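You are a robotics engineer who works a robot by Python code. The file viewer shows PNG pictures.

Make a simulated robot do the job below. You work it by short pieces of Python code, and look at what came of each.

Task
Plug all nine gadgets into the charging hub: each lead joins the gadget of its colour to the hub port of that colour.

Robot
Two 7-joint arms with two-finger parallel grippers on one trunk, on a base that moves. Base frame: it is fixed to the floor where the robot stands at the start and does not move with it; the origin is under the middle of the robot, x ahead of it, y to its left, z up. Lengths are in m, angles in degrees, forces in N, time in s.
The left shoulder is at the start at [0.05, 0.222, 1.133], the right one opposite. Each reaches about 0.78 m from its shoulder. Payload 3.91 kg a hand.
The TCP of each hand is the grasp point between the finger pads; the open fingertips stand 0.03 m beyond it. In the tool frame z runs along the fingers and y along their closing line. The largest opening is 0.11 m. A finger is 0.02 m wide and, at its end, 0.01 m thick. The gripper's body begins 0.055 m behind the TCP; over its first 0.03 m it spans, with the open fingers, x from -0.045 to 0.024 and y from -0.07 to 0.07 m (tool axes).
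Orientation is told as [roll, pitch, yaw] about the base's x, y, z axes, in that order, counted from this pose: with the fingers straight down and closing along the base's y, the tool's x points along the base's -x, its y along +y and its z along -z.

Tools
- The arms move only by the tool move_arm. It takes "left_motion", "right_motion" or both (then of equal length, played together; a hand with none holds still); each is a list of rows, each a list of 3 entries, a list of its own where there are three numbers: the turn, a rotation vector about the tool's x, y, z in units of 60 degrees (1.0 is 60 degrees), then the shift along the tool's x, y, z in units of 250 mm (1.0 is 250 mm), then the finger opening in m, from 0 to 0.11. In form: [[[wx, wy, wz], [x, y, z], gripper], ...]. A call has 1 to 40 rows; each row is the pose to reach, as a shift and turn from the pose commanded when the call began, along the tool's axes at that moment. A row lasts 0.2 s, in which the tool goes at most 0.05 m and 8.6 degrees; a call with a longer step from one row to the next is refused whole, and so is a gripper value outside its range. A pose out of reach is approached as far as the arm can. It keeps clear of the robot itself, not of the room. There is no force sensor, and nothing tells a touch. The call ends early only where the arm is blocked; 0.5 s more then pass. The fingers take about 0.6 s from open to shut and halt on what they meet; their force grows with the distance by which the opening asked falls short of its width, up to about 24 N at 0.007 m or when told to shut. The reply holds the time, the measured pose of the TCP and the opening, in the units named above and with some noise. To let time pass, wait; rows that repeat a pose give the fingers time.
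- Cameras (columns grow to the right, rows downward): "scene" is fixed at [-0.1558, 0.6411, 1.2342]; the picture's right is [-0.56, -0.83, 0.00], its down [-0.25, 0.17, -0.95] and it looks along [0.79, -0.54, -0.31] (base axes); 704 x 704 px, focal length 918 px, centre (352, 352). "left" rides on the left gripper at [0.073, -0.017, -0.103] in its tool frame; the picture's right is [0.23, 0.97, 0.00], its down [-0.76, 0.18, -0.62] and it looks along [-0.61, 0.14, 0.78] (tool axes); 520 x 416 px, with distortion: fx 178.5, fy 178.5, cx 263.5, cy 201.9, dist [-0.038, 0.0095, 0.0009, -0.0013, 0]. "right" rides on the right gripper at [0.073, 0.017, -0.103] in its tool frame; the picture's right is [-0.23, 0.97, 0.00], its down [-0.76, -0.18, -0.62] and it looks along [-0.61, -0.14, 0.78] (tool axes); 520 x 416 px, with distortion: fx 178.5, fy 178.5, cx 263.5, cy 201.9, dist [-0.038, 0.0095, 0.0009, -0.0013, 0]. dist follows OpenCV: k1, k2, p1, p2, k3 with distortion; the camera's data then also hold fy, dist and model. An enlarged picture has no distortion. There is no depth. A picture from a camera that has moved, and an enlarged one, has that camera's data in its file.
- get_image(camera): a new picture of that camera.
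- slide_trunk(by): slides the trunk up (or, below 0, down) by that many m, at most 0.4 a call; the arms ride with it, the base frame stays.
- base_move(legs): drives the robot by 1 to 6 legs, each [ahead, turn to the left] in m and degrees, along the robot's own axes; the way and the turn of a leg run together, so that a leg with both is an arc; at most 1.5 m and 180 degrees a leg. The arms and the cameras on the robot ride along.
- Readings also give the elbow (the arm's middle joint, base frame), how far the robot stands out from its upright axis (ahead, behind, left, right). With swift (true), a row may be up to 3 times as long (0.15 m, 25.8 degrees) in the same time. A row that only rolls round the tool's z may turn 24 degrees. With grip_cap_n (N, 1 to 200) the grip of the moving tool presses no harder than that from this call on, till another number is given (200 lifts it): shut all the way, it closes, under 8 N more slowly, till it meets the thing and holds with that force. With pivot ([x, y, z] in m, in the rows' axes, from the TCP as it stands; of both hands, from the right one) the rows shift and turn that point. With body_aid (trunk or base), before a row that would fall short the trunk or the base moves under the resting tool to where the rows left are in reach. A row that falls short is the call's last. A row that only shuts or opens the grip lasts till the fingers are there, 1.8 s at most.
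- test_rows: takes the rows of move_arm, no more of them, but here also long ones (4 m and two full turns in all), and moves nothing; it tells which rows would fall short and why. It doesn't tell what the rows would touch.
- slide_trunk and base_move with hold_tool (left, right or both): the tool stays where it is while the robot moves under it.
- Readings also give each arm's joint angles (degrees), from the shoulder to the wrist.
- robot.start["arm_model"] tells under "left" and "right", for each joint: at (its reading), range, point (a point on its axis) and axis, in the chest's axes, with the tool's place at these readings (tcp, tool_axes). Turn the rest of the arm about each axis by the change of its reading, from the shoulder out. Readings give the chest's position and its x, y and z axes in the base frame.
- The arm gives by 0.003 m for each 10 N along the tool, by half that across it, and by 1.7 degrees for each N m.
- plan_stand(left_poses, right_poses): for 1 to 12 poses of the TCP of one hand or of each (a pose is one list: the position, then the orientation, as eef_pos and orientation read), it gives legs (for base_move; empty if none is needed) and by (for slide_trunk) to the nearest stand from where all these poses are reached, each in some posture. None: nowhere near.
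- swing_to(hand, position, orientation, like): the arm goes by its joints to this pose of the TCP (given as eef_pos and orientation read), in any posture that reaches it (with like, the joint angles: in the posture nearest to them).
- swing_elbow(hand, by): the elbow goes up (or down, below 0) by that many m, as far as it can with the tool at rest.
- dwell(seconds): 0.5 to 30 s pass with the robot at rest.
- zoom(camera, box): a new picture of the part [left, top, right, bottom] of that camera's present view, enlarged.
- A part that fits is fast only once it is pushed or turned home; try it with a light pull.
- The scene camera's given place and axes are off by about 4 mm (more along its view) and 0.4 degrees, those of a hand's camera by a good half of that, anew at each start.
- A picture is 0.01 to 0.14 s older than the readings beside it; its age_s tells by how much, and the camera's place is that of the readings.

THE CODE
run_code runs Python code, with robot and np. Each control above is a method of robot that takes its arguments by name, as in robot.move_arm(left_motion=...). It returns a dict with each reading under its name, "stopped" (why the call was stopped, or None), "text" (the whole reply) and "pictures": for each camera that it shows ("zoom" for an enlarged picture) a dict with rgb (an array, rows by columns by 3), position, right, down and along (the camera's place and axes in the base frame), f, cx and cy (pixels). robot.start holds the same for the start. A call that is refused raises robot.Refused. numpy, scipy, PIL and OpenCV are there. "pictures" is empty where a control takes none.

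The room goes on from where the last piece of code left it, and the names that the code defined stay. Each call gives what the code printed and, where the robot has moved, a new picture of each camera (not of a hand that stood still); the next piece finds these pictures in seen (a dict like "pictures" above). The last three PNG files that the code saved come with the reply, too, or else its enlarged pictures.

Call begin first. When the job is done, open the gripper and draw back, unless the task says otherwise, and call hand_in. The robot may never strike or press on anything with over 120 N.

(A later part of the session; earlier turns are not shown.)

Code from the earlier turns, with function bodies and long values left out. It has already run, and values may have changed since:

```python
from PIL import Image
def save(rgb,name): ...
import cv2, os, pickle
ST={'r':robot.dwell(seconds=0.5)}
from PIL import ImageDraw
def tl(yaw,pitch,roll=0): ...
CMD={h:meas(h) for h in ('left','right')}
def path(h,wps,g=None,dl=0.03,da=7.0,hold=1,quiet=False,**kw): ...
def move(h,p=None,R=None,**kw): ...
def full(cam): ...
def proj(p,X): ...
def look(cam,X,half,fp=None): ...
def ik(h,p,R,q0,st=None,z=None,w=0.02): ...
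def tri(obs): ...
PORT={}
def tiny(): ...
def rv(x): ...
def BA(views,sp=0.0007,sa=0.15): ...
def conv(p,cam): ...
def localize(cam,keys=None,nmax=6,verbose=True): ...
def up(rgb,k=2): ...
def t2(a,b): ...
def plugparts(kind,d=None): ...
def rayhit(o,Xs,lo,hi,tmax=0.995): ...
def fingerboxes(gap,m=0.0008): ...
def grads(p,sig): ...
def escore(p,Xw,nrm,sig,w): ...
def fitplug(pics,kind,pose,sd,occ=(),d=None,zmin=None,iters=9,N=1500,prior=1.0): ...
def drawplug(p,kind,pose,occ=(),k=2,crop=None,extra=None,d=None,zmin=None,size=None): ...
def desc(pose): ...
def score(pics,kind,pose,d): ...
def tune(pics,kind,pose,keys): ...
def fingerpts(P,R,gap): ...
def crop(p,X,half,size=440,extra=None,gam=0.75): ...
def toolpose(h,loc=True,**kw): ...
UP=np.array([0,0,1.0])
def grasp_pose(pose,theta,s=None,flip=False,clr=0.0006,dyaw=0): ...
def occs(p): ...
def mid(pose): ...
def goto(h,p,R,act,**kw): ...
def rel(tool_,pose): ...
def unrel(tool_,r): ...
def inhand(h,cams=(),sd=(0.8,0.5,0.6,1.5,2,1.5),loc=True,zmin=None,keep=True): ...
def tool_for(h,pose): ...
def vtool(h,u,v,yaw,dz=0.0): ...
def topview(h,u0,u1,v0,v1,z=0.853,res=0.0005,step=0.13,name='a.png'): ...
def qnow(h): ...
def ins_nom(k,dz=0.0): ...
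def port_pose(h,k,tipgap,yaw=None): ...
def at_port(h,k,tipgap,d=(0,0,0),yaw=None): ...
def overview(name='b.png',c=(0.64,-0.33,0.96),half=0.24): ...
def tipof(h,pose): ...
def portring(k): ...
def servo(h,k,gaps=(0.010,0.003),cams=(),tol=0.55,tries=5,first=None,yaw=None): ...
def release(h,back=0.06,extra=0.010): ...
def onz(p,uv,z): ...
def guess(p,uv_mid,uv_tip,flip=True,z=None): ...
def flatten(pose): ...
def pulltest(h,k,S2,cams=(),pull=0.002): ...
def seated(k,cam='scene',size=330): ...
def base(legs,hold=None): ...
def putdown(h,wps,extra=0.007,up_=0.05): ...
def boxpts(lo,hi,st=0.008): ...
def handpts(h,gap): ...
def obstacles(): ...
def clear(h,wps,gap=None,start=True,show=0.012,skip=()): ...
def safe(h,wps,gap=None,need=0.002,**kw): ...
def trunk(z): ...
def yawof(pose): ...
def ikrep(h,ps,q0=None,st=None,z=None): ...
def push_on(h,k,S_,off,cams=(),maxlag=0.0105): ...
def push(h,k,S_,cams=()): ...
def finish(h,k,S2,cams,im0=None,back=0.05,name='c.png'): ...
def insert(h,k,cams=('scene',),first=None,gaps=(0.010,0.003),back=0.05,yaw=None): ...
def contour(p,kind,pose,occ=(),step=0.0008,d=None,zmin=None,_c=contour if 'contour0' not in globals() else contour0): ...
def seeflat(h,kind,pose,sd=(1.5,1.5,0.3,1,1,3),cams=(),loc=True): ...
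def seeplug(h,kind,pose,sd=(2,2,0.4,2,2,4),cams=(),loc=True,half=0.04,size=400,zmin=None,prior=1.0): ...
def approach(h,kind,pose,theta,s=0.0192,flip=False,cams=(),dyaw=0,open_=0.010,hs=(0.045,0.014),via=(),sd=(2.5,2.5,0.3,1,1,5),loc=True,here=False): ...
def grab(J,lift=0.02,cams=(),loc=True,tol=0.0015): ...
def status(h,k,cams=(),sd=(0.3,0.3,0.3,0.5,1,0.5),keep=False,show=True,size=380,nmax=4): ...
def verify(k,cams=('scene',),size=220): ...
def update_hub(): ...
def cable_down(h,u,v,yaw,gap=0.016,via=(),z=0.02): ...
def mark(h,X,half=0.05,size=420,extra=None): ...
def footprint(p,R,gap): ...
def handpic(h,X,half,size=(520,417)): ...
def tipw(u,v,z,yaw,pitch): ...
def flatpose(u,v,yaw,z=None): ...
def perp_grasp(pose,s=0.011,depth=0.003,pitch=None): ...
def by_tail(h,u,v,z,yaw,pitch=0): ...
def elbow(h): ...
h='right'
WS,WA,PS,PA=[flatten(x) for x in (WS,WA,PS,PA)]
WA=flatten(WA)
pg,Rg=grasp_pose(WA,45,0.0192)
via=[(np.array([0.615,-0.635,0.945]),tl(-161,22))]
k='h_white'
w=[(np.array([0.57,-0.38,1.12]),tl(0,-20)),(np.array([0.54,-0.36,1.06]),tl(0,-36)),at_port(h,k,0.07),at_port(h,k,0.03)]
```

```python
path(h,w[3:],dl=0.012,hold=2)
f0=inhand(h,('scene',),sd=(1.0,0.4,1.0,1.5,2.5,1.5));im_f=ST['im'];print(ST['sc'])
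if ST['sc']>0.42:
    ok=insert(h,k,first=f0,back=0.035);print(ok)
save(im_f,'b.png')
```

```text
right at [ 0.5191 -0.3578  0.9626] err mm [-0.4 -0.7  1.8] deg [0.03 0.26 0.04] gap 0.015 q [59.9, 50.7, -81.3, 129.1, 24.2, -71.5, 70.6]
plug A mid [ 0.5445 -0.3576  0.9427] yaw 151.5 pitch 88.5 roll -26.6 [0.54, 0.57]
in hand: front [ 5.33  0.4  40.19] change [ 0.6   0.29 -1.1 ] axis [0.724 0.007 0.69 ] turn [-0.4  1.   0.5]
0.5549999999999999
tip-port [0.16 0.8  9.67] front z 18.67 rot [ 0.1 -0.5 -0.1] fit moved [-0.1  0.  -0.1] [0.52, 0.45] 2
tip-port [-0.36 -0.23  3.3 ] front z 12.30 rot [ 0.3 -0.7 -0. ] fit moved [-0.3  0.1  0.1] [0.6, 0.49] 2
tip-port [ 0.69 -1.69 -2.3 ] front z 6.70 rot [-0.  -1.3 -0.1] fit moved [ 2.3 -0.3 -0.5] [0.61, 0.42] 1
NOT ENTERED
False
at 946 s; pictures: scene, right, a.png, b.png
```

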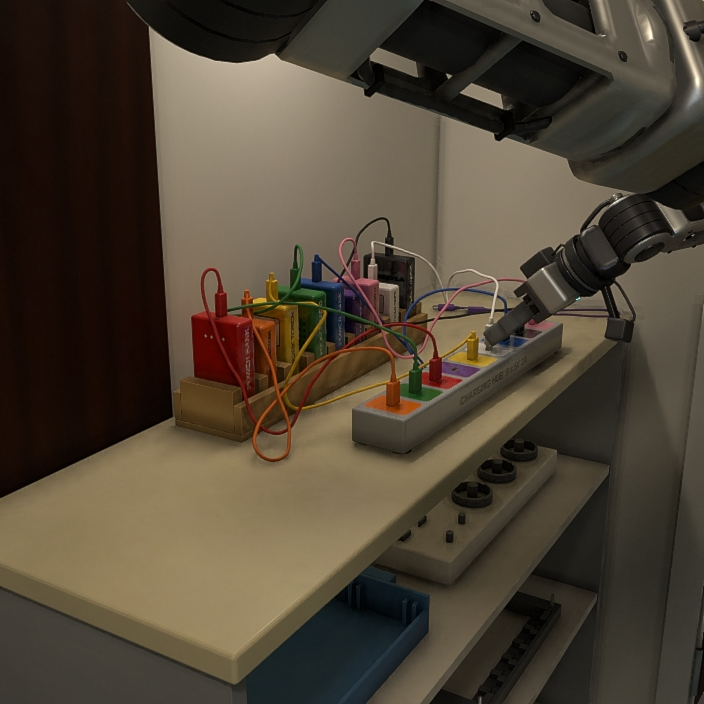

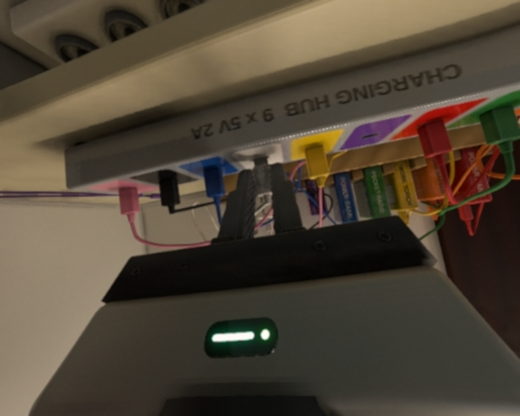

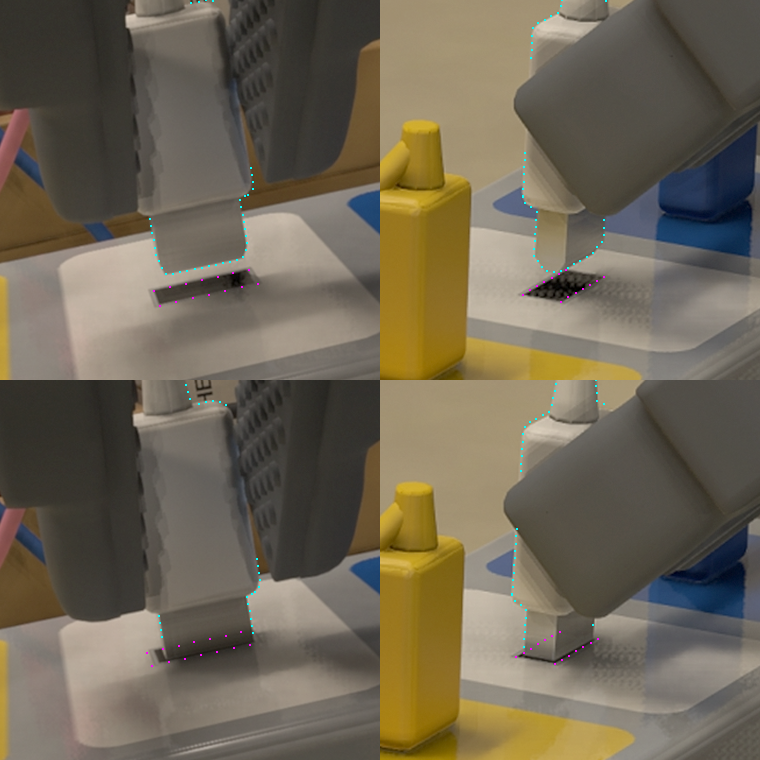

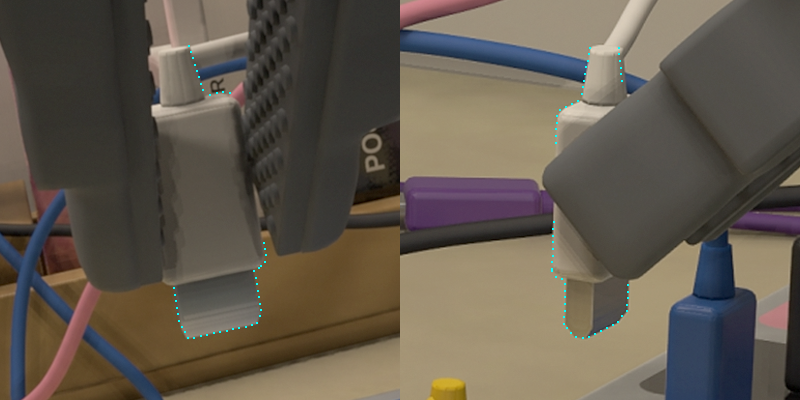

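```python
move(h,CMD[h][0]+np.array([0,0.0009,0]),dl=0.001,hold=2,quiet=True)
S_=status(h,k,('scene',),sd=(0.5,0.3,0.3,0.5,1.5,0.5));im0=ST['im']
S2=push_on(h,k,S_,ST['off'],('scene',))
ok=finish(h,k,S2,('scene',),im0,back=0.035);print(ok)
if ok: save(verify(k,('scene',),size=330),'a.png')
```

```text
tip-port [ 0.02 -0.07 -2.3 ] front z 6.70 rot [-0.  -1.2 -0.3] fit moved [-0.1 -0.1  0.2] [0.44] 0
  lag 2.1 front 6.70
tip-port [ 0.48 -0.25 -4.29] front z 4.71 rot [ 0.1 -1.6 -0.1] fit moved [ 0.9 -0.1 -0.2] [0.57, 0.42] 1
  lag 4.5 front 4.71
tip-port [ 0.08 -0.02 -7.23] front z 1.77 rot [-0.2 -1.5 -0.4] fit moved [ 0.1 -0.  -0.4] [0.35] 0
  lag 5.9 front 1.77
tip-port [ 0.07  0.07 -9.25] front z -0.26 rot [-0.1 -1.5 -0.5] fit moved [ 0.1  0.1 -0.4] [0.41] 0
  lag 6.8 front -0.26
tip-port [ 0.06  0.06 -9.22] front z -0.22 rot [ 0.3 -0.4 -0.1] fit moved [ 0.1  0.1 -0.4] [0.4] 0
pull: plug rose 0.03, lag -2.0
True
h_white front [ 0.04  0.12 -0.44] [0.41]
at 957 s; pictures: scene, right, c.png, a.png
```

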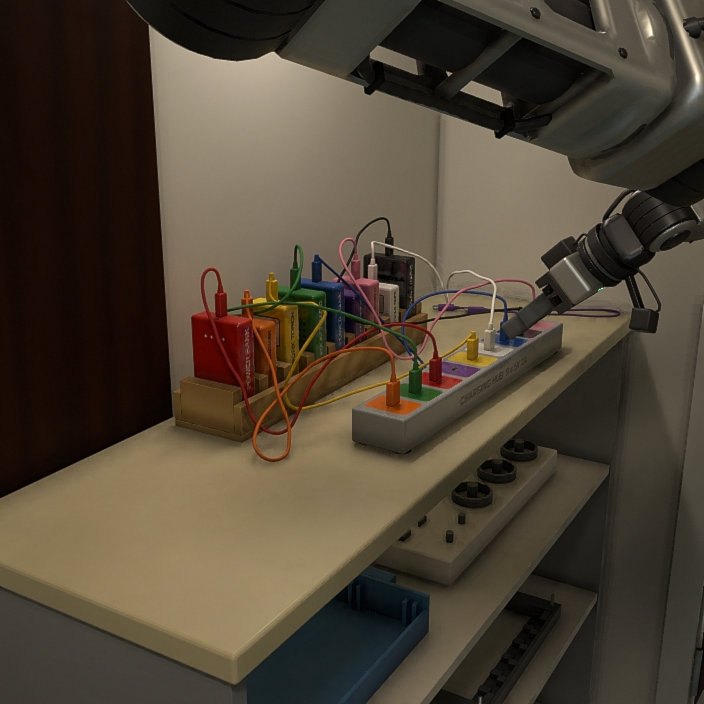

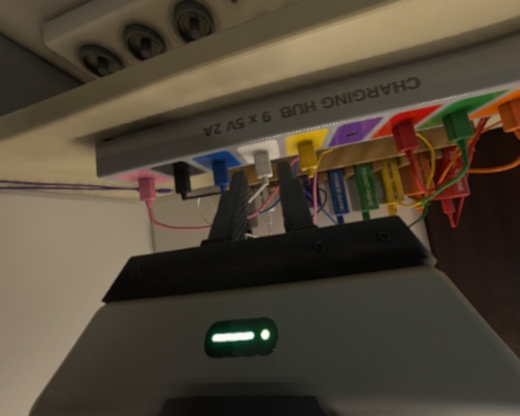

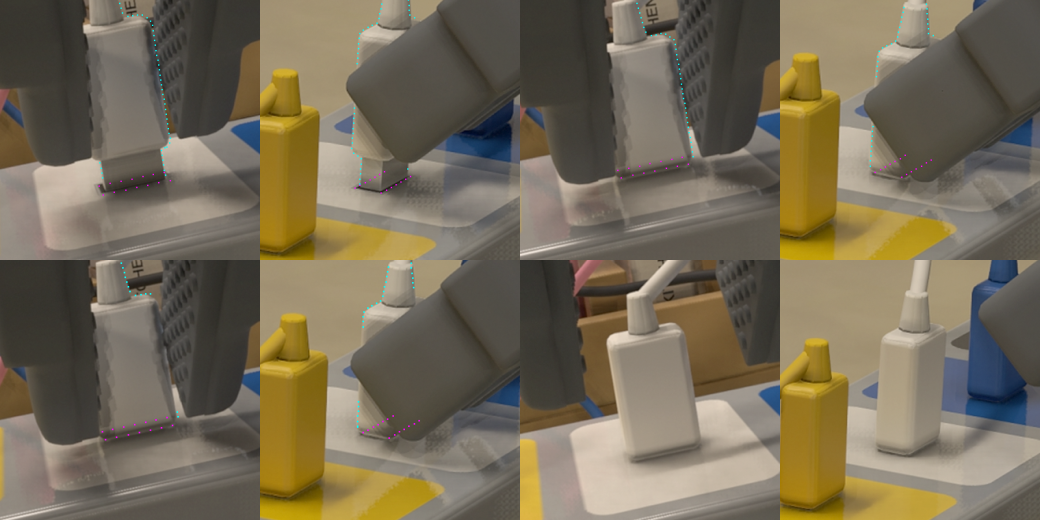

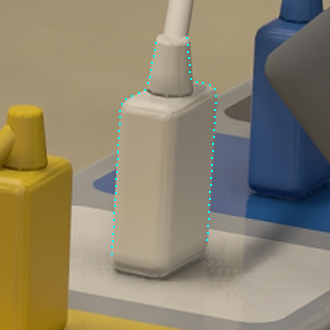

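```python
w=[(CMD[h][0]+np.array([0,0,0.05]),tl(0,-38)),(np.array([0.52,-0.35,1.10]),tl(0,-22)),(np.array([0.62,-0.32,1.14]),tl(0,-20))]
if safe(h,w):
    path(h,w,dl=0.03);print(elbow(h))
    base([[0,20]],hold='right')
    XP=PORT['g_purple']
    move(h,[0.68,-0.36,1.11],tl(10,-25),g=0.03,hold=2);P1=look(h,XP+np.array([-0.02,0,0.02]),0.085)
    move(h,[0.69,-0.25,1.11],tl(-15,-25),hold=2);P2=look(h,XP+np.array([-0.02,0,0.02]),0.085)
    P3=look('scene',XP+np.array([-0.02,-0.02,0.02]),0.085)
    def mk(p,flip=True,size=None):
        I=Image.fromarray((255*(p['rgb']/255.)**0.75).astype(np.uint8));D=ImageDraw.Draw(I)
        for x in proj(p,portring('g_purple')): D.rectangle([x[0],x[1],x[0],x[1]],fill=(0,255,255))
        im=np.array(I);return im[::-1,::-1] if flip else im
    save(up(mk(P1),2),'a.png');save(up(mk(P2),2),'b.png');save(mk(P3,False),'c.png')
```

```text
clearance min 22.9 mm {}
right at [ 0.6184 -0.3197  1.1408] err mm [-1.6  0.3  0.8] deg [0.09 0.2  0.23] gap 0.0258 q [91.5, 22.5, -69.5, 86.5, 75.3, -97.4, 45.1]
[ 0.3652 -0.5103  1.2134]
stand [ 0.128 -0.114  5.   ] [0.497, 0.293, 0.567, 0.519] q [144.6, 75.1, -87.8, 123.7, 104.5, -107.1, 54.9] [88.6, 52.8, -65.2, 107.8, 79.0, -102.0, 55.5]
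held tool moved {'right': array([3.4, 4. , 0.6])}
right at [ 0.6782 -0.3601  1.1115] err mm [-1.8 -0.1  1.5] deg [ 0.11 -0.08  0.04] gap 0.0299 q [82.6, 57.2, -65.1, 98.7, 74.5, -88.2, 33.3]
right at [ 0.6887 -0.2509  1.1118] err mm [-1.3 -0.9  1.8] deg [-0.03 -0.1  -0.1 ] gap 0.0299 q [87.4, 34.9, -71.0, 92.3, 63.7, -100.6, 70.9]
at 966 s; pictures: scene, right, left, a.png, b.png, c.png
```

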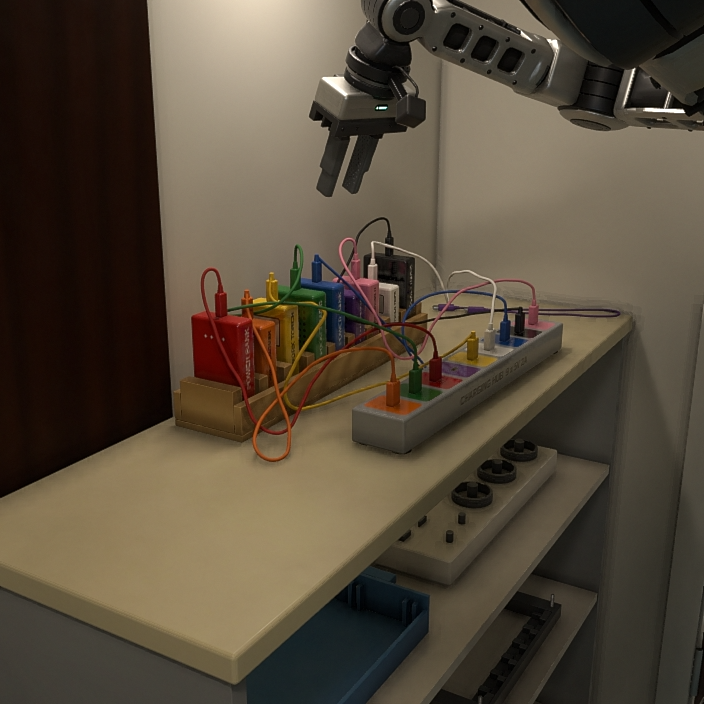

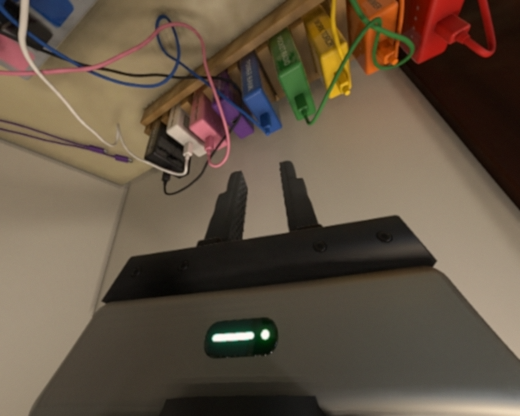

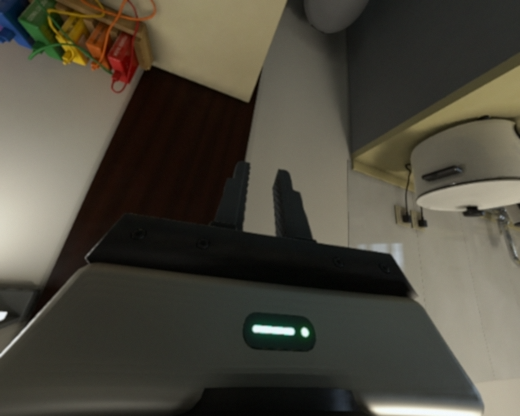

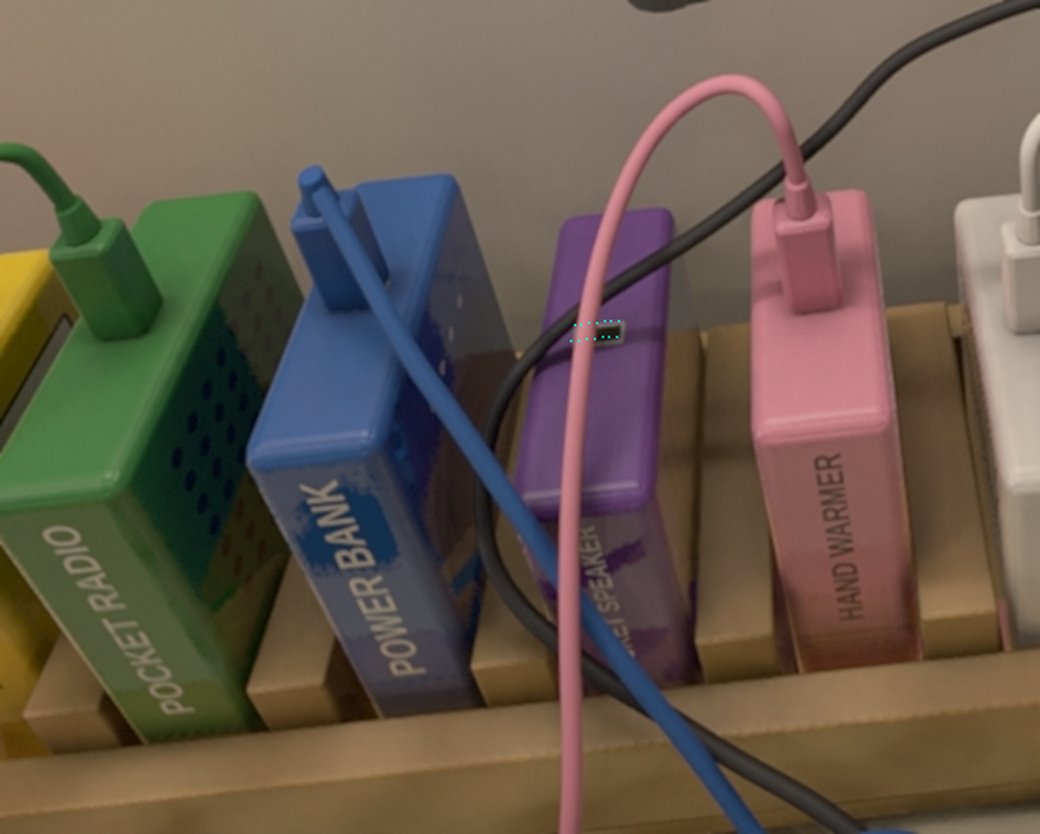

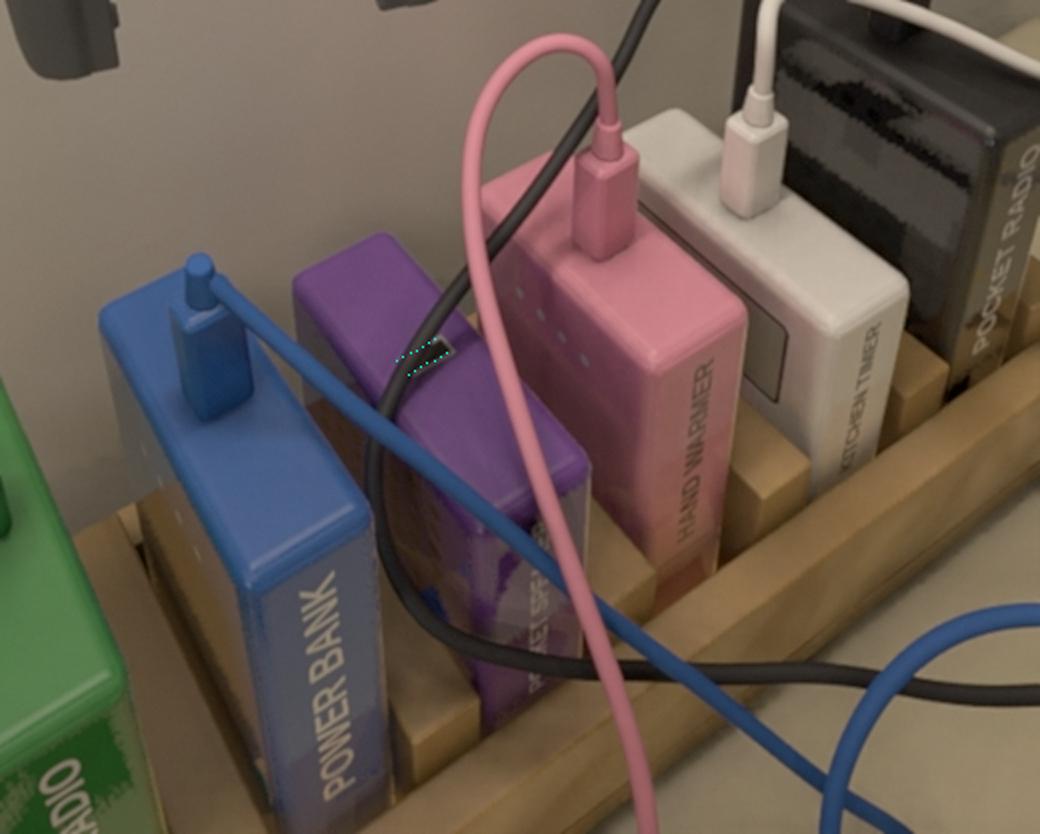

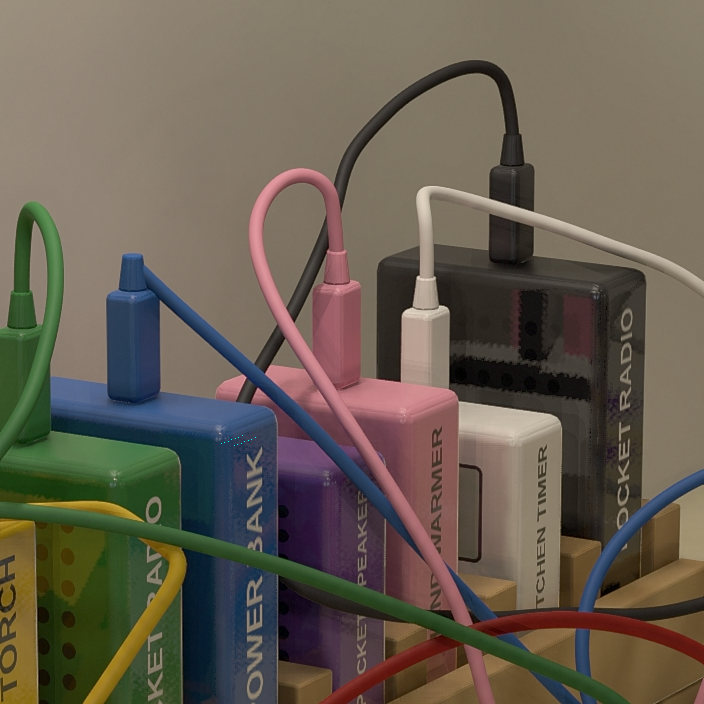

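```python
def ray(p,xy,flip=True,k=2):
    H,Wd=p['rgb'].shape[:2];xy=np.array(xy,float)/k
    if flip: xy=np.array([Wd,H])-xy
    X=onz(p,xy,0.5);d=X-p['C'];d/=np.linalg.norm(d)
    if d@p['R'][:,2]<0: d=-d
    return p['C'],d
def dense(pl,n=30):
    pl=np.array(pl,float);t=np.arange(len(pl));tt=np.linspace(0,len(pl)-1,(len(pl)-1)*n+1);return np.c_[np.interp(tt,t,pl[:,0]),np.interp(tt,t,pl[:,1])]
def tri_curve(pa,la,pb,lb,fa=(True,2),fb=(True,2)):
    RB=[ray(pb,x,*fb) for x in dense(lb,20)];out=[];n=len(la)
    for i,x in enumerate(la):
        c,d=ray(pa,x,*fa);cand=[]
        ds=[]
        for j,(c2,d2) in enumerate(RB):
            A=np.array([d,-d2]).T;t=np.linalg.lstsq(A,c2-c,rcond=None)[0];X1=c+d*t[0];X2=c2+d2*t[1];ds.append((np.linalg.norm(X1-X2)+0.004*abs(j/len(RB)-i/n),np.linalg.norm(X1-X2),(X1+X2)/2))
        b=min(ds,key=lambda a:a[0]);out.append(np.r_[b[2],b[1]])
    return np.array(out)
L1={'black':[(905,55),(840,120),(780,175),(700,232),(640,270),(580,310),(530,357),(500,405),(484,480),(487,550),(510,595),(560,645),(640,700),(740,765)],
'pink':[(797,180),(785,130),(760,92),(730,83),(690,100),(640,155),(610,230),(588,310),(575,420),(570,560),(570,700),(570,830)],
'blue':[(320,195),(360,270),(400,340),(470,440),(540,545),(600,635),(680,735),(752,830)]}
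L2={'black':[(650,0),(610,80),(560,155),(500,235),(455,295),(415,350),(385,415),(373,480),(385,560),(415,610),(470,645),(570,667),(700,673),(850,678),(1040,695)],
'pink':[(608,125),(600,65),(560,43),(520,60),(485,105),(470,180),(480,280),(505,370),(540,480),(580,590),(620,700),(645,830)],
'blue':[(215,283),(280,350),(380,428),(480,505),(600,610),(700,685),(830,790),(900,832)]}
C3={}
for n in L1:
    C3[n]=tri_curve(P1,L1[n],P2,L2[n]);print(n);print((np.c_[C3[n][:,:3]-XP,C3[n][:,3]]*1000).round(1))
I=Image.fromarray(P3['rgb']);D=ImageDraw.Draw(I)
for n in C3:
    for x in proj(P3,C3[n][:,:3]): D.ellipse([x[0]-3,x[1]-3,x[0]+3,x[1]+3],fill=(0,255,255))
save(np.array(I),'a.png')
for n,(yw,c,hf) in obstacles().items():
    if n in('blue','purple','pink','white'): print(n,((c-XP)*1000).round(1),(hf*1000).round(1))
```

```text
Traceback (most recent call last):
  File "code162", line 4, in ray
    X=onz(p,xy,0.5);d=X-p['C'];d/=np.linalg.norm(d)
  File "code36", line 2, in onz
    o,d=ray(p,uv);return o+d*(z-o[2])/d[2]
        ~~~^^^^^^
  File "code162", line 4, in ray
    X=onz(p,xy,0.5);d=X-p['C'];d/=np.linalg.norm(d)
  File "code36", line 2, in onz
    o,d=ray(p,uv);return o+d*(z-o[2])/d[2]
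        ~~~^^^^^^
RecursionError: maximum recursion depth exceeded
at 966 s; pictures: none, as the robot has not moved
```

```python
import linecache, ast
found={}
for i in range(1,162):
    s=''.join(linecache.getlines('code%d'%i))
    if not s: continue
    try: t=ast.parse(s)
    except Exception: continue
    for nd in t.body:
        if isinstance(nd,ast.FunctionDef): found.setdefault(nd.name,[]).append((i,ast.get_source_segment(s,nd)))
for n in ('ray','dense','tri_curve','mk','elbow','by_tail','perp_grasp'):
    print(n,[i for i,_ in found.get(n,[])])
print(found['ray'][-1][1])
exec(found['ray'][-1][1])
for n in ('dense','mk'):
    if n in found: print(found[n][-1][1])
```

```text
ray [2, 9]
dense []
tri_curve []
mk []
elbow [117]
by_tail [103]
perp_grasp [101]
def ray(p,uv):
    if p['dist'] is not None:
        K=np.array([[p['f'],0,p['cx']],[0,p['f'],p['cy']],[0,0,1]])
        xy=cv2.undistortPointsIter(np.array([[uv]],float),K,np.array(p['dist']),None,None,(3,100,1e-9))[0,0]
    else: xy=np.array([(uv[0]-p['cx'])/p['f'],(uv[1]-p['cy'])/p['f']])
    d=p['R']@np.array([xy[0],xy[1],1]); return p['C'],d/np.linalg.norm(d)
at 966 s; pictures: none, as the robot has not moved
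```

```python
def pxray(p,xy,flip=True,k=2):
    H,Wd=p['rgb'].shape[:2];xy=np.array(xy,float)/k
    if flip: xy=np.array([Wd,H])-xy
    return ray(p,xy)
def tri_curve(pa,la,pb,lb,fa=(True,2),fb=(True,2)):
    RB=[pxray(pb,x,*fb) for x in dense(lb,20)];out=[];n=len(la)
    for i,x in enumerate(la):
        c,d=pxray(pa,x,*fa);ds=[]
        for j,(c2,d2) in enumerate(RB):
            A=np.array([d,-d2]).T;t=np.linalg.lstsq(A,c2-c,rcond=None)[0];X1=c+d*t[0];X2=c2+d2*t[1];ds.append((np.linalg.norm(X1-X2)+0.004*abs(j/len(RB)-i/n),np.linalg.norm(X1-X2),(X1+X2)/2))
        b=min(ds,key=lambda a:a[0]);out.append(np.r_[b[2],b[1]])
    return np.array(out)
C3={}
for n in L1:
    C3[n]=tri_curve(P1,L1[n],P2,L2[n]);print(n);print((np.c_[C3[n][:,:3]-XP,C3[n][:,3]]*1000).round(1))
I=Image.fromarray(P3['rgb']);D=ImageDraw.Draw(I)
for n in C3:
    for x in proj(P3,C3[n][:,:3]): D.ellipse([x[0]-3,x[1]-3,x[0]+3,x[1]+3],fill=(0,255,255))
save(np.array(I),'a.png')
for n,(yw,c,hf) in obstacles().items():
    if n in('blue','purple','pink','white'): print(n,((c-XP)*1000).round(1),(hf*1000).round(1))
print('port by two views',(tri_curve(P1,[(600,332)],P2,[(425,356),(426,356)])[0,:3]-XP)*1000)
```

```text
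black
[[ 14.9 -70.9  51.7   2.7]
 [  7.5 -56.6  45.3   0.2]
 [  5.5 -43.3  33.9   0.1]
 [  2.6 -25.5  23.    0.2]
 [ -0.6 -12.5  17.6   0. ]
 [ -3.3   0.8  10.9   0.1]
 [ -7.   12.1   2.9   0.2]
 [-11.9  18.9  -4.    0.2]
 [-19.6  23.2 -15.8   0.3]
 [-29.2  22.2 -23.4   0.2]
 [-35.7  17.  -27.    0.1]
 [-43.6   6.5 -30.2   0. ]
 [-51.5  -8.8 -35.2   0. ]
 [-61.7 -27.5 -37.7   0. ]]
pink
[[  0.1 -47.1  38.    0.1]
 [  1.5 -46.1  50.    0.1]
 [  6.1 -41.9  55.9   0.1]
 [  4.3 -36.7  60.5   0. ]
 [  8.2 -27.7  53.6   0.1]
 [  3.4 -16.8  45.3   0. ]
 [ -4.9  -9.9  34.5   0.4]
 [-15.   -5.3  25.3   0.3]
 [-28.1  -2.3  12.5   0.3]
 [-43.1  -0.4  -4.2   0. ]
 [-57.2   0.6 -20.8   0.1]
 [-67.5   2.8 -40.5   0.2]]
blue
[[ -4.2  42.9  50.7   0.2]
 [-11.7  36.2  38.4   0.1]
 [-20.7  28.3  29.4   0.3]
 [-31.   16.4  13.9   0.4]
 [-41.1   5.1  -2.6   0.2]
 [-49.3  -4.4 -17.    0. ]
 [-58.2 -17.  -33.9   0.4]
 [-65.9 -28.1 -50.7   0.3]]
blue [ -0.7  45.9 -41.4] [36.  14.5 61.4]
purple [  0.    0.  -51.4] [35.  14.5 51.4]
pink [  0.6 -45.9 -48.9] [29.  14.5 53.9]
white [  1.3 -91.9 -56.4] [36.  14.5 46.4]
port by two views [ 0.1121 -0.8267 -0.5625]
at 966 s; pictures: a.png
```

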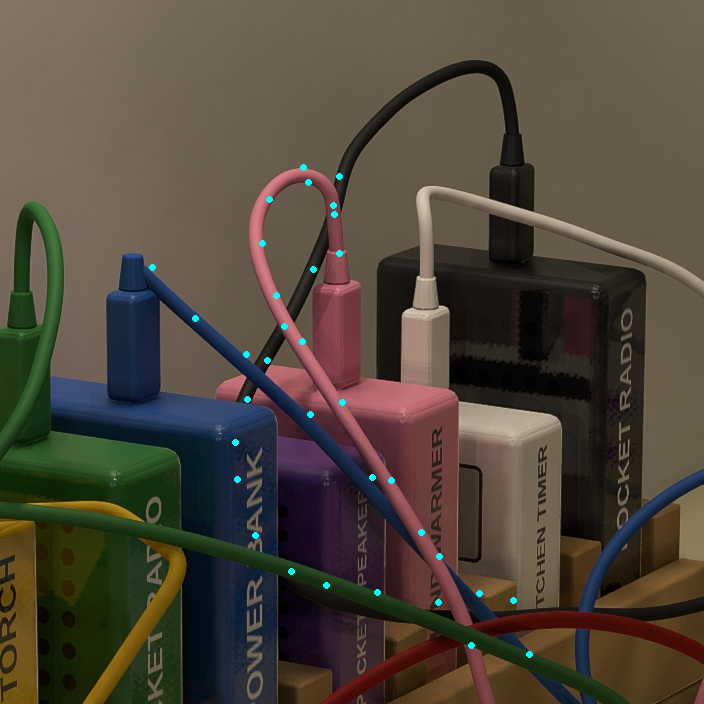

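```python
def rp(du,dv,dz,yaw=0,pitch=-15): return tipw(XP[0]+du/1000,XP[1]+dv/1000,XP[2]+dz/1000,yaw,pitch)
w=[rp(10,10,120),rp(24,7,70),rp(24,6,20)];w2=[rp(24,6,4.8),rp(-14,3,4.8)]
if safe(h,w+w2,0.0,need=0.001):
    path(h,w,g=0.0,dl=0.015,hold=2);print(elbow(h))
    a=handpic(h,XP+np.array([0,0,0.015]),0.05,(520,417));b=cv2.resize(look('scene',XP+UP*0.02,0.06)['rgb'],(417,417));save(np.hstack([a,b]),'a.png')
    print((full(h)['tool'][0]-CMD[h][0])*1000)
```

```text
clearance min 2.2 mm {('finger', 'purple'): (2.2, 0.79)}
right at [ 0.7459 -0.2927  1.0027] err mm [-1.2  0.5  1.1] deg [-0.1   0.   -0.13] gap 0.0 q [78.1, 33.9, -72.5, 70.4, 67.4, -85.1, 39.4]
[ 0.4611 -0.4578  1.1569]
[-0.9396  1.2401  0.8499]
at 969 s; pictures: scene, right, a.png
```

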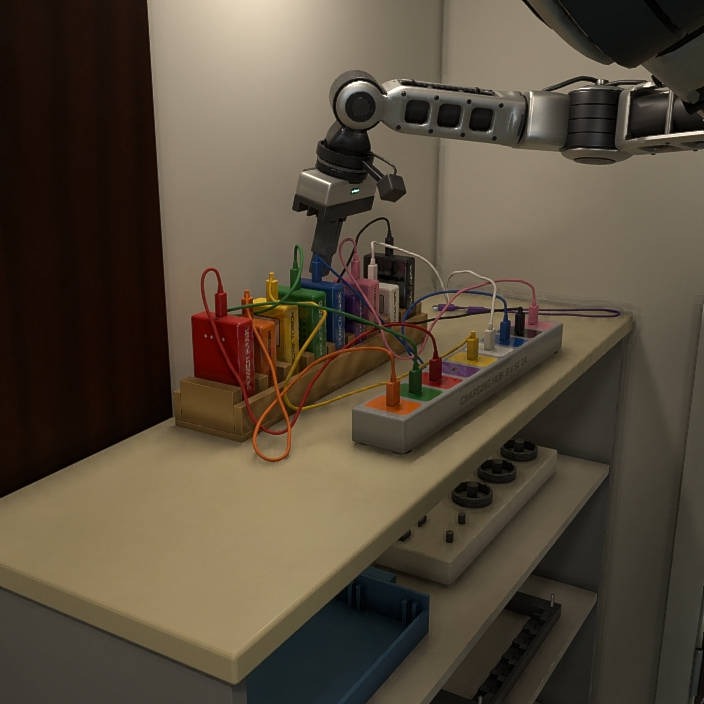

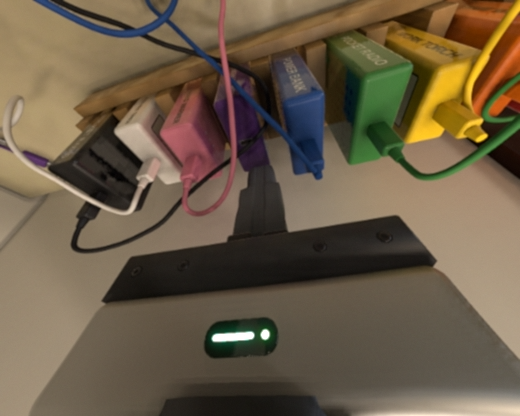

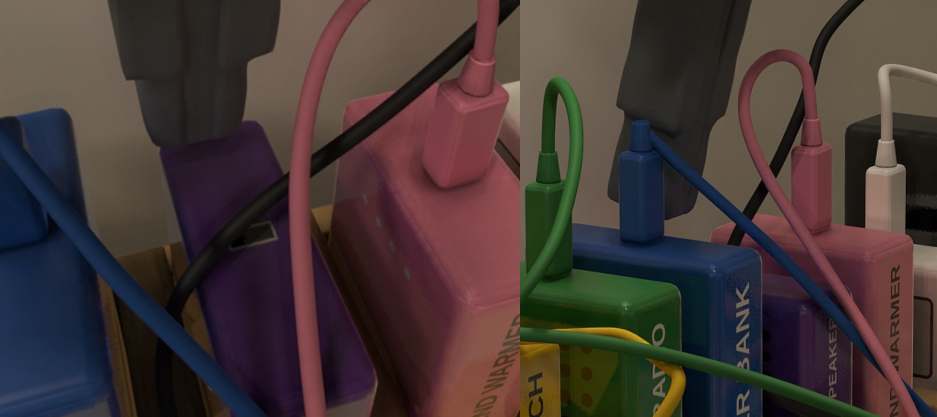

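```python
def peek(name='a.png'):
    a=handpic(h,XP+np.array([-0.015,0,0.015]),0.06,(520,417));b=cv2.resize(look('scene',XP+np.array([-0.015,-0.01,0.02]),0.07)['rgb'],(417,417));im=np.hstack([a,b]);save(im,name);return im
path(h,w2,dl=0.005,hold=2);im1=peek()
```

```text
right at [ 0.7077 -0.2966  0.9871] err mm [-1.5 -0.3  0.7] deg [-0.1   0.   -0.13] gap 0.0 q [74.2, 40.2, -72.0, 83.4, 66.3, -85.6, 45.8]
at 972 s; pictures: scene, right, a.png
```

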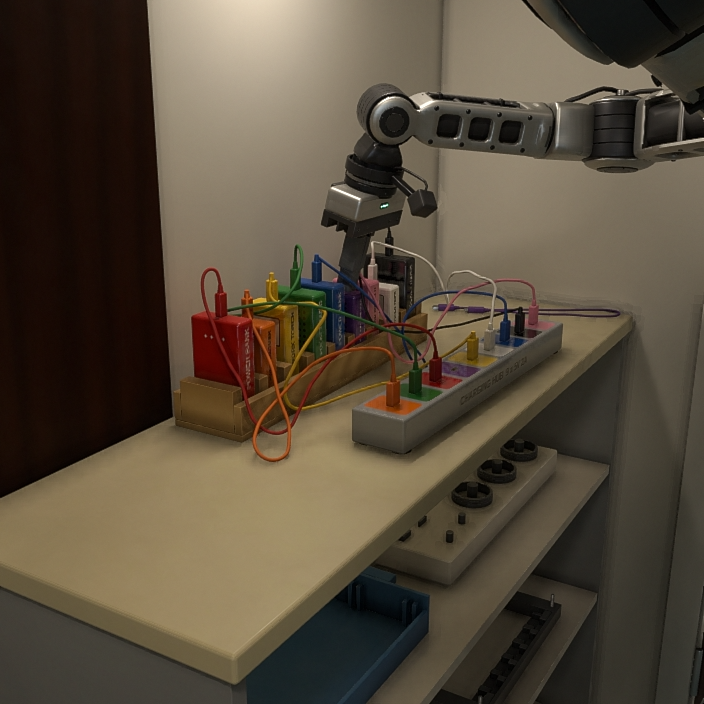

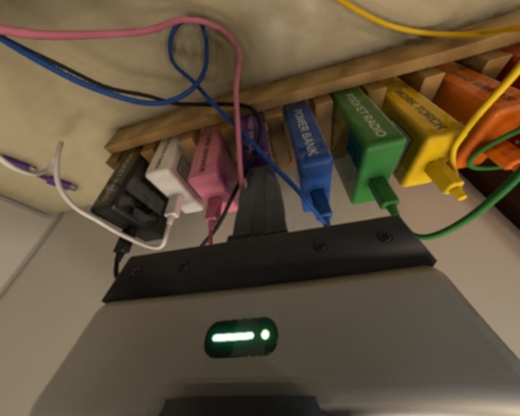

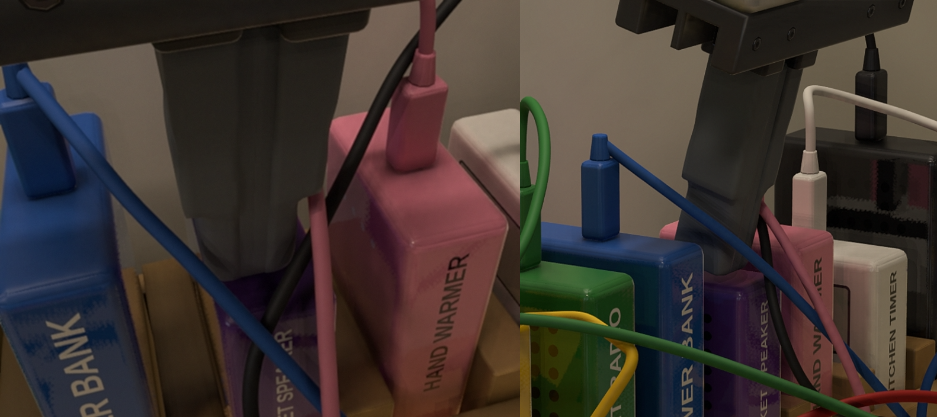

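```python
w=[rp(-16,2,10),rp(-20,-28,11),rp(-26,-34,12)]
w2=[rp(-24,-15,14),rp(-20,0,40),rp(-20,0,110,0,-25)]
if safe(h,w+w2,0.0,need=0.001):
    path(h,w,dl=0.005,hold=3);im1=peek()
    path(h,w2,dl=0.012,hold=2);im2=peek();save(np.vstack([im1,im2]),'a.png')
```

```text
clearance min 3.3 mm {('finger', 'purple'): (7.4, 0.0), ('finger', 'pink'): (3.3, 0.13), ('finger', 'plug g_pink'): (6.5, 0.17)}
right at [ 0.6961 -0.3317  0.9952] err mm [-1.1  1.5  1.6] deg [-0.1   0.   -0.13] gap 0.0 q [74.5, 46.9, -72.1, 87.7, 68.8, -85.2, 43.8]
right at [ 0.6981 -0.3     1.0909] err mm [-0.1 -0.8  1.1] deg [-0.  -0.1 -0.2] gap 0.0 q [84.9, 45.4, -70.3, 94.7, 67.7, -90.7, 50.6]
at 977 s; pictures: scene, right, a.png
```

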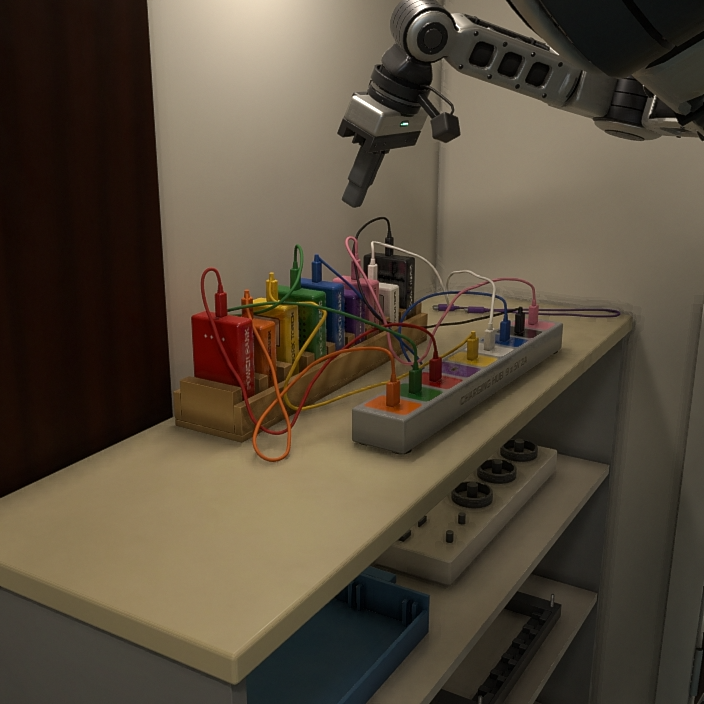

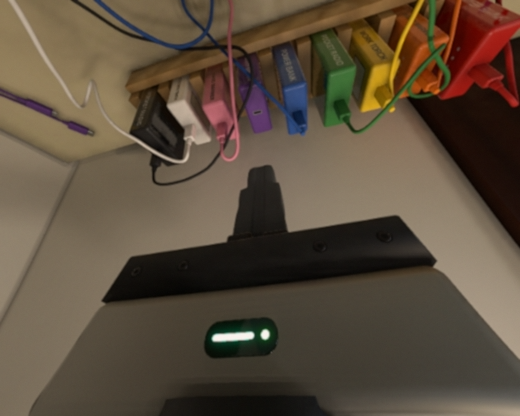

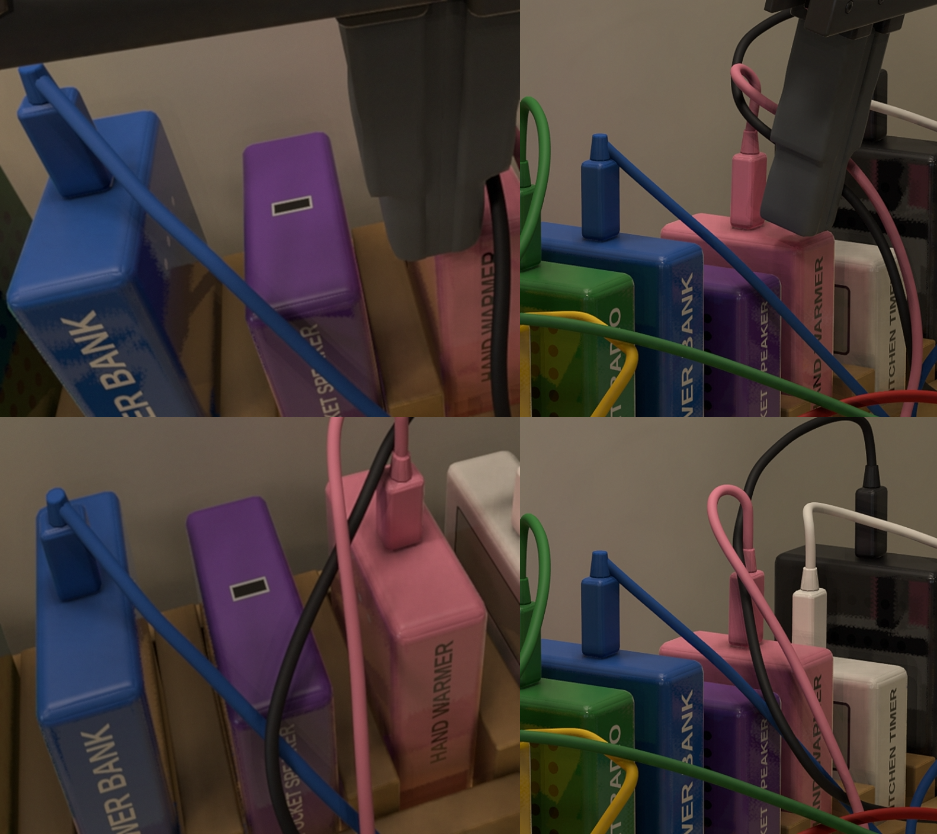

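```python
w=[(np.array([0.68,-0.42,1.14]),tl(-10,-10)),(np.array([0.68,-0.58,1.10]),tl(-60,0)),(np.array([0.69,-0.62,1.01]),tl(-130,5))]
if safe(h,w):
    path(h,w,g=0.026,dl=0.03,hold=2);print(elbow(h))
    PS,act=seeplug(h,'C',PS,(3,3,0.3,1,1,6),loc=False);im0=ST['im']
    PA,act=seeplug(h,'A',PA,(3,3,0.3,1,1,6),loc=False);save(np.hstack([im0,ST['im']]),'a.png');PS=flatten(PS);PA=flatten(PA)
    for dy in (-8,-12):
        pg,Rg=grasp_pose(PA,45,0.0192,dyaw=dy);via=[(np.array([0.70,-0.63,0.96]),tl(-155,25))]
        print(dy,safe(h,via+[(pg+UP*0.045,Rg),(pg,Rg)],0.027),ik(h,pg,Rg,qnow(h)))
```

```text
clearance min 32.8 mm {}
right at [ 0.6897 -0.6203  1.0121] err mm [-0.3 -0.3  2.1] deg [ 0.09 -0.2  -0.01] gap 0.0261 q [77.8, 53.4, -58.4, 36.9, 72.7, -94.6, 115.7]
[ 0.4053 -0.5409  1.1743]
plug C mid [ 0.6907 -0.6449  0.8537] yaw 28.0 pitch -0.5 roll 0.1 [0.47]
plug A mid [ 0.7369 -0.6327  0.8536] yaw 28.5 pitch 0.1 roll -1.2 [0.42]
clearance min 15.0 mm {}
-8 True (array([ 39.,  56., -30.,  39., 102., -50., 118.]), 0.0, array([ 0.342, -0.56 ,  1.079]))
clearance min 24.3 mm {}
-12 True (array([ 37.,  58., -32.,  45., 102., -45., 126.]), 0.0, array([ 0.331, -0.567,  1.08 ]))
at 983 s; pictures: scene, right, a.png
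```

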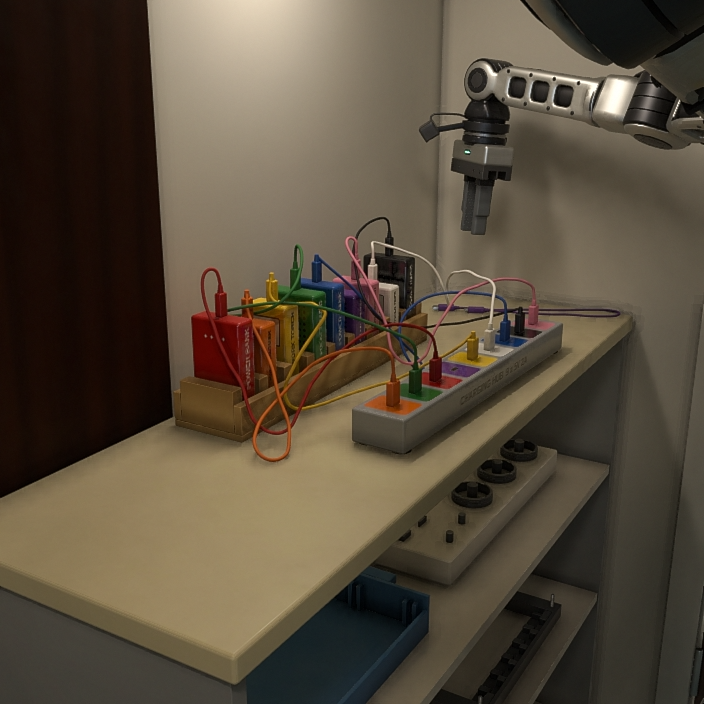

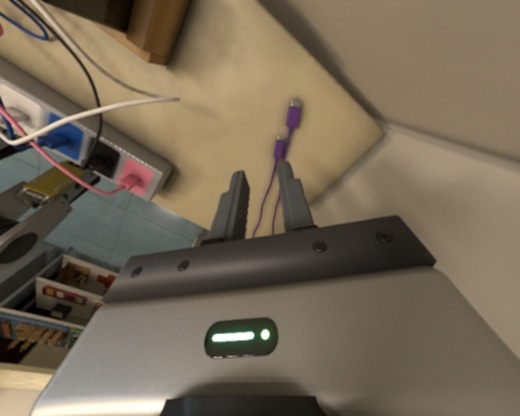

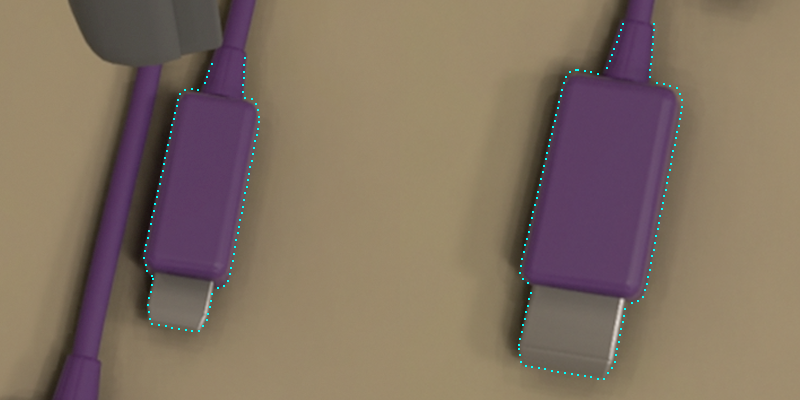

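```python
J=approach(h,'A',PA,45,dyaw=-11,via=via,open_=0.011,loc=False);print(ST['sc'],elbow(h))
if J and ST['sc']>0.42: ok=grab(J,0.03,loc=False);print(ok)
```

```text
right at [ 0.7178 -0.6408  0.9249] err mm [-0.1 -0.8  1.2] deg [ 0.33 -0.11  0.27] gap 0.0271 q [39.2, 63.7, -35.6, 50.7, 103.4, -47.8, 130.7]
plug A mid [ 0.7376 -0.6331  0.8539] yaw 29.1 pitch -0.0 roll -0.6 [0.53]
plug A mid [ 0.7385 -0.6331  0.8537] yaw 29.2 pitch 0.3 roll -0.3 [0.52]
to go mm [ -0.1  -0.3 -14. ]
0.52 [ 0.3323 -0.5709  1.088 ]
plug A mid [ 0.7381 -0.6331  0.8537] yaw 29.2 pitch 1.0 roll -0.4 [0.52]
  at grasp: along 0.2 side -1.3 z 1.9
gap 0.0148
plug A mid [ 0.7362 -0.6358  0.885 ] yaw 18.8 pitch 0.2 roll 0.1 [0.47]
in hand: front [ 6.17  0.47 39.15] change [-1.05  0.07 -0.76] axis [0.701 0.    0.713] turn [ 0.1 -0.3  0.2]
finger corner behind front: 3.8 mm
True
at 990 s; pictures: scene, right, a.png
```

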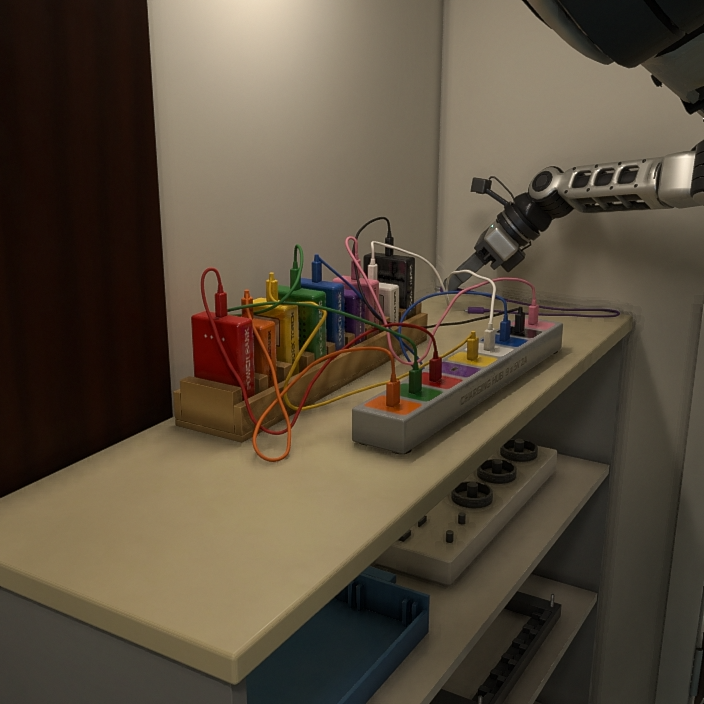

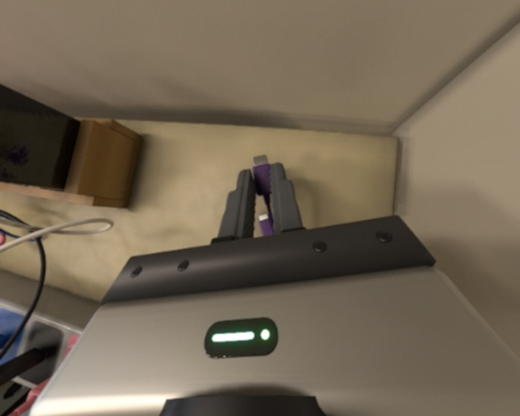

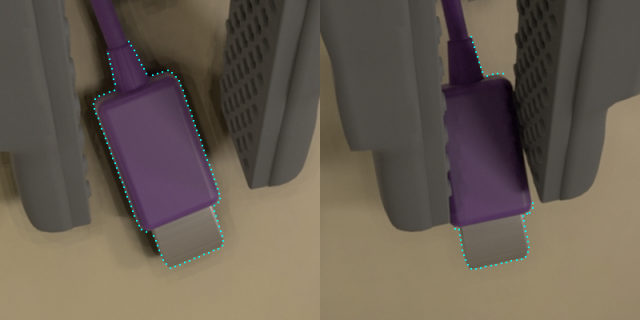

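```python
k='h_purple'
w=[(np.array([0.705,-0.625,0.99]),tl(-158,28)),(np.array([0.67,-0.59,1.08]),tl(-135,5)),(np.array([0.64,-0.54,1.12]),tl(-70,0)),(np.array([0.59,-0.44,1.13]),tl(-5,-10))]
if safe(h,w):
    path(h,w,dl=0.025,hold=1);print(elbow(h))
    if ST['ok']: base([[0,-18]],hold='right');print(elbow(h));overview(c=(0.64,-0.48,0.98),half=0.2)
```

```text
clearance min 22.2 mm {}
right at [ 0.5882 -0.4409  1.1321] err mm [-1.8 -0.9  2.1] deg [ 0.1  -0.01  0.02] gap 0.0148 q [82.1, 69.4, -58.1, 104.4, 86.1, -107.1, 42.4]
[ 0.3407 -0.5912  1.1992]
stand [  0.1265  -0.1137 -13.1   ] [0.558, 0.293, 0.569, 0.469] q [143.4, 75.8, -87.2, 124.8, 104.1, -106.7, 55.0] [86.2, 39.0, -63.1, 86.8, 78.9, -106.3, 36.1]
held tool moved {'right': array([-1. , -2.2,  0.3])}
[ 0.3221 -0.5627  1.2045]
at 1000 s; pictures: scene, right, left, b.png
```

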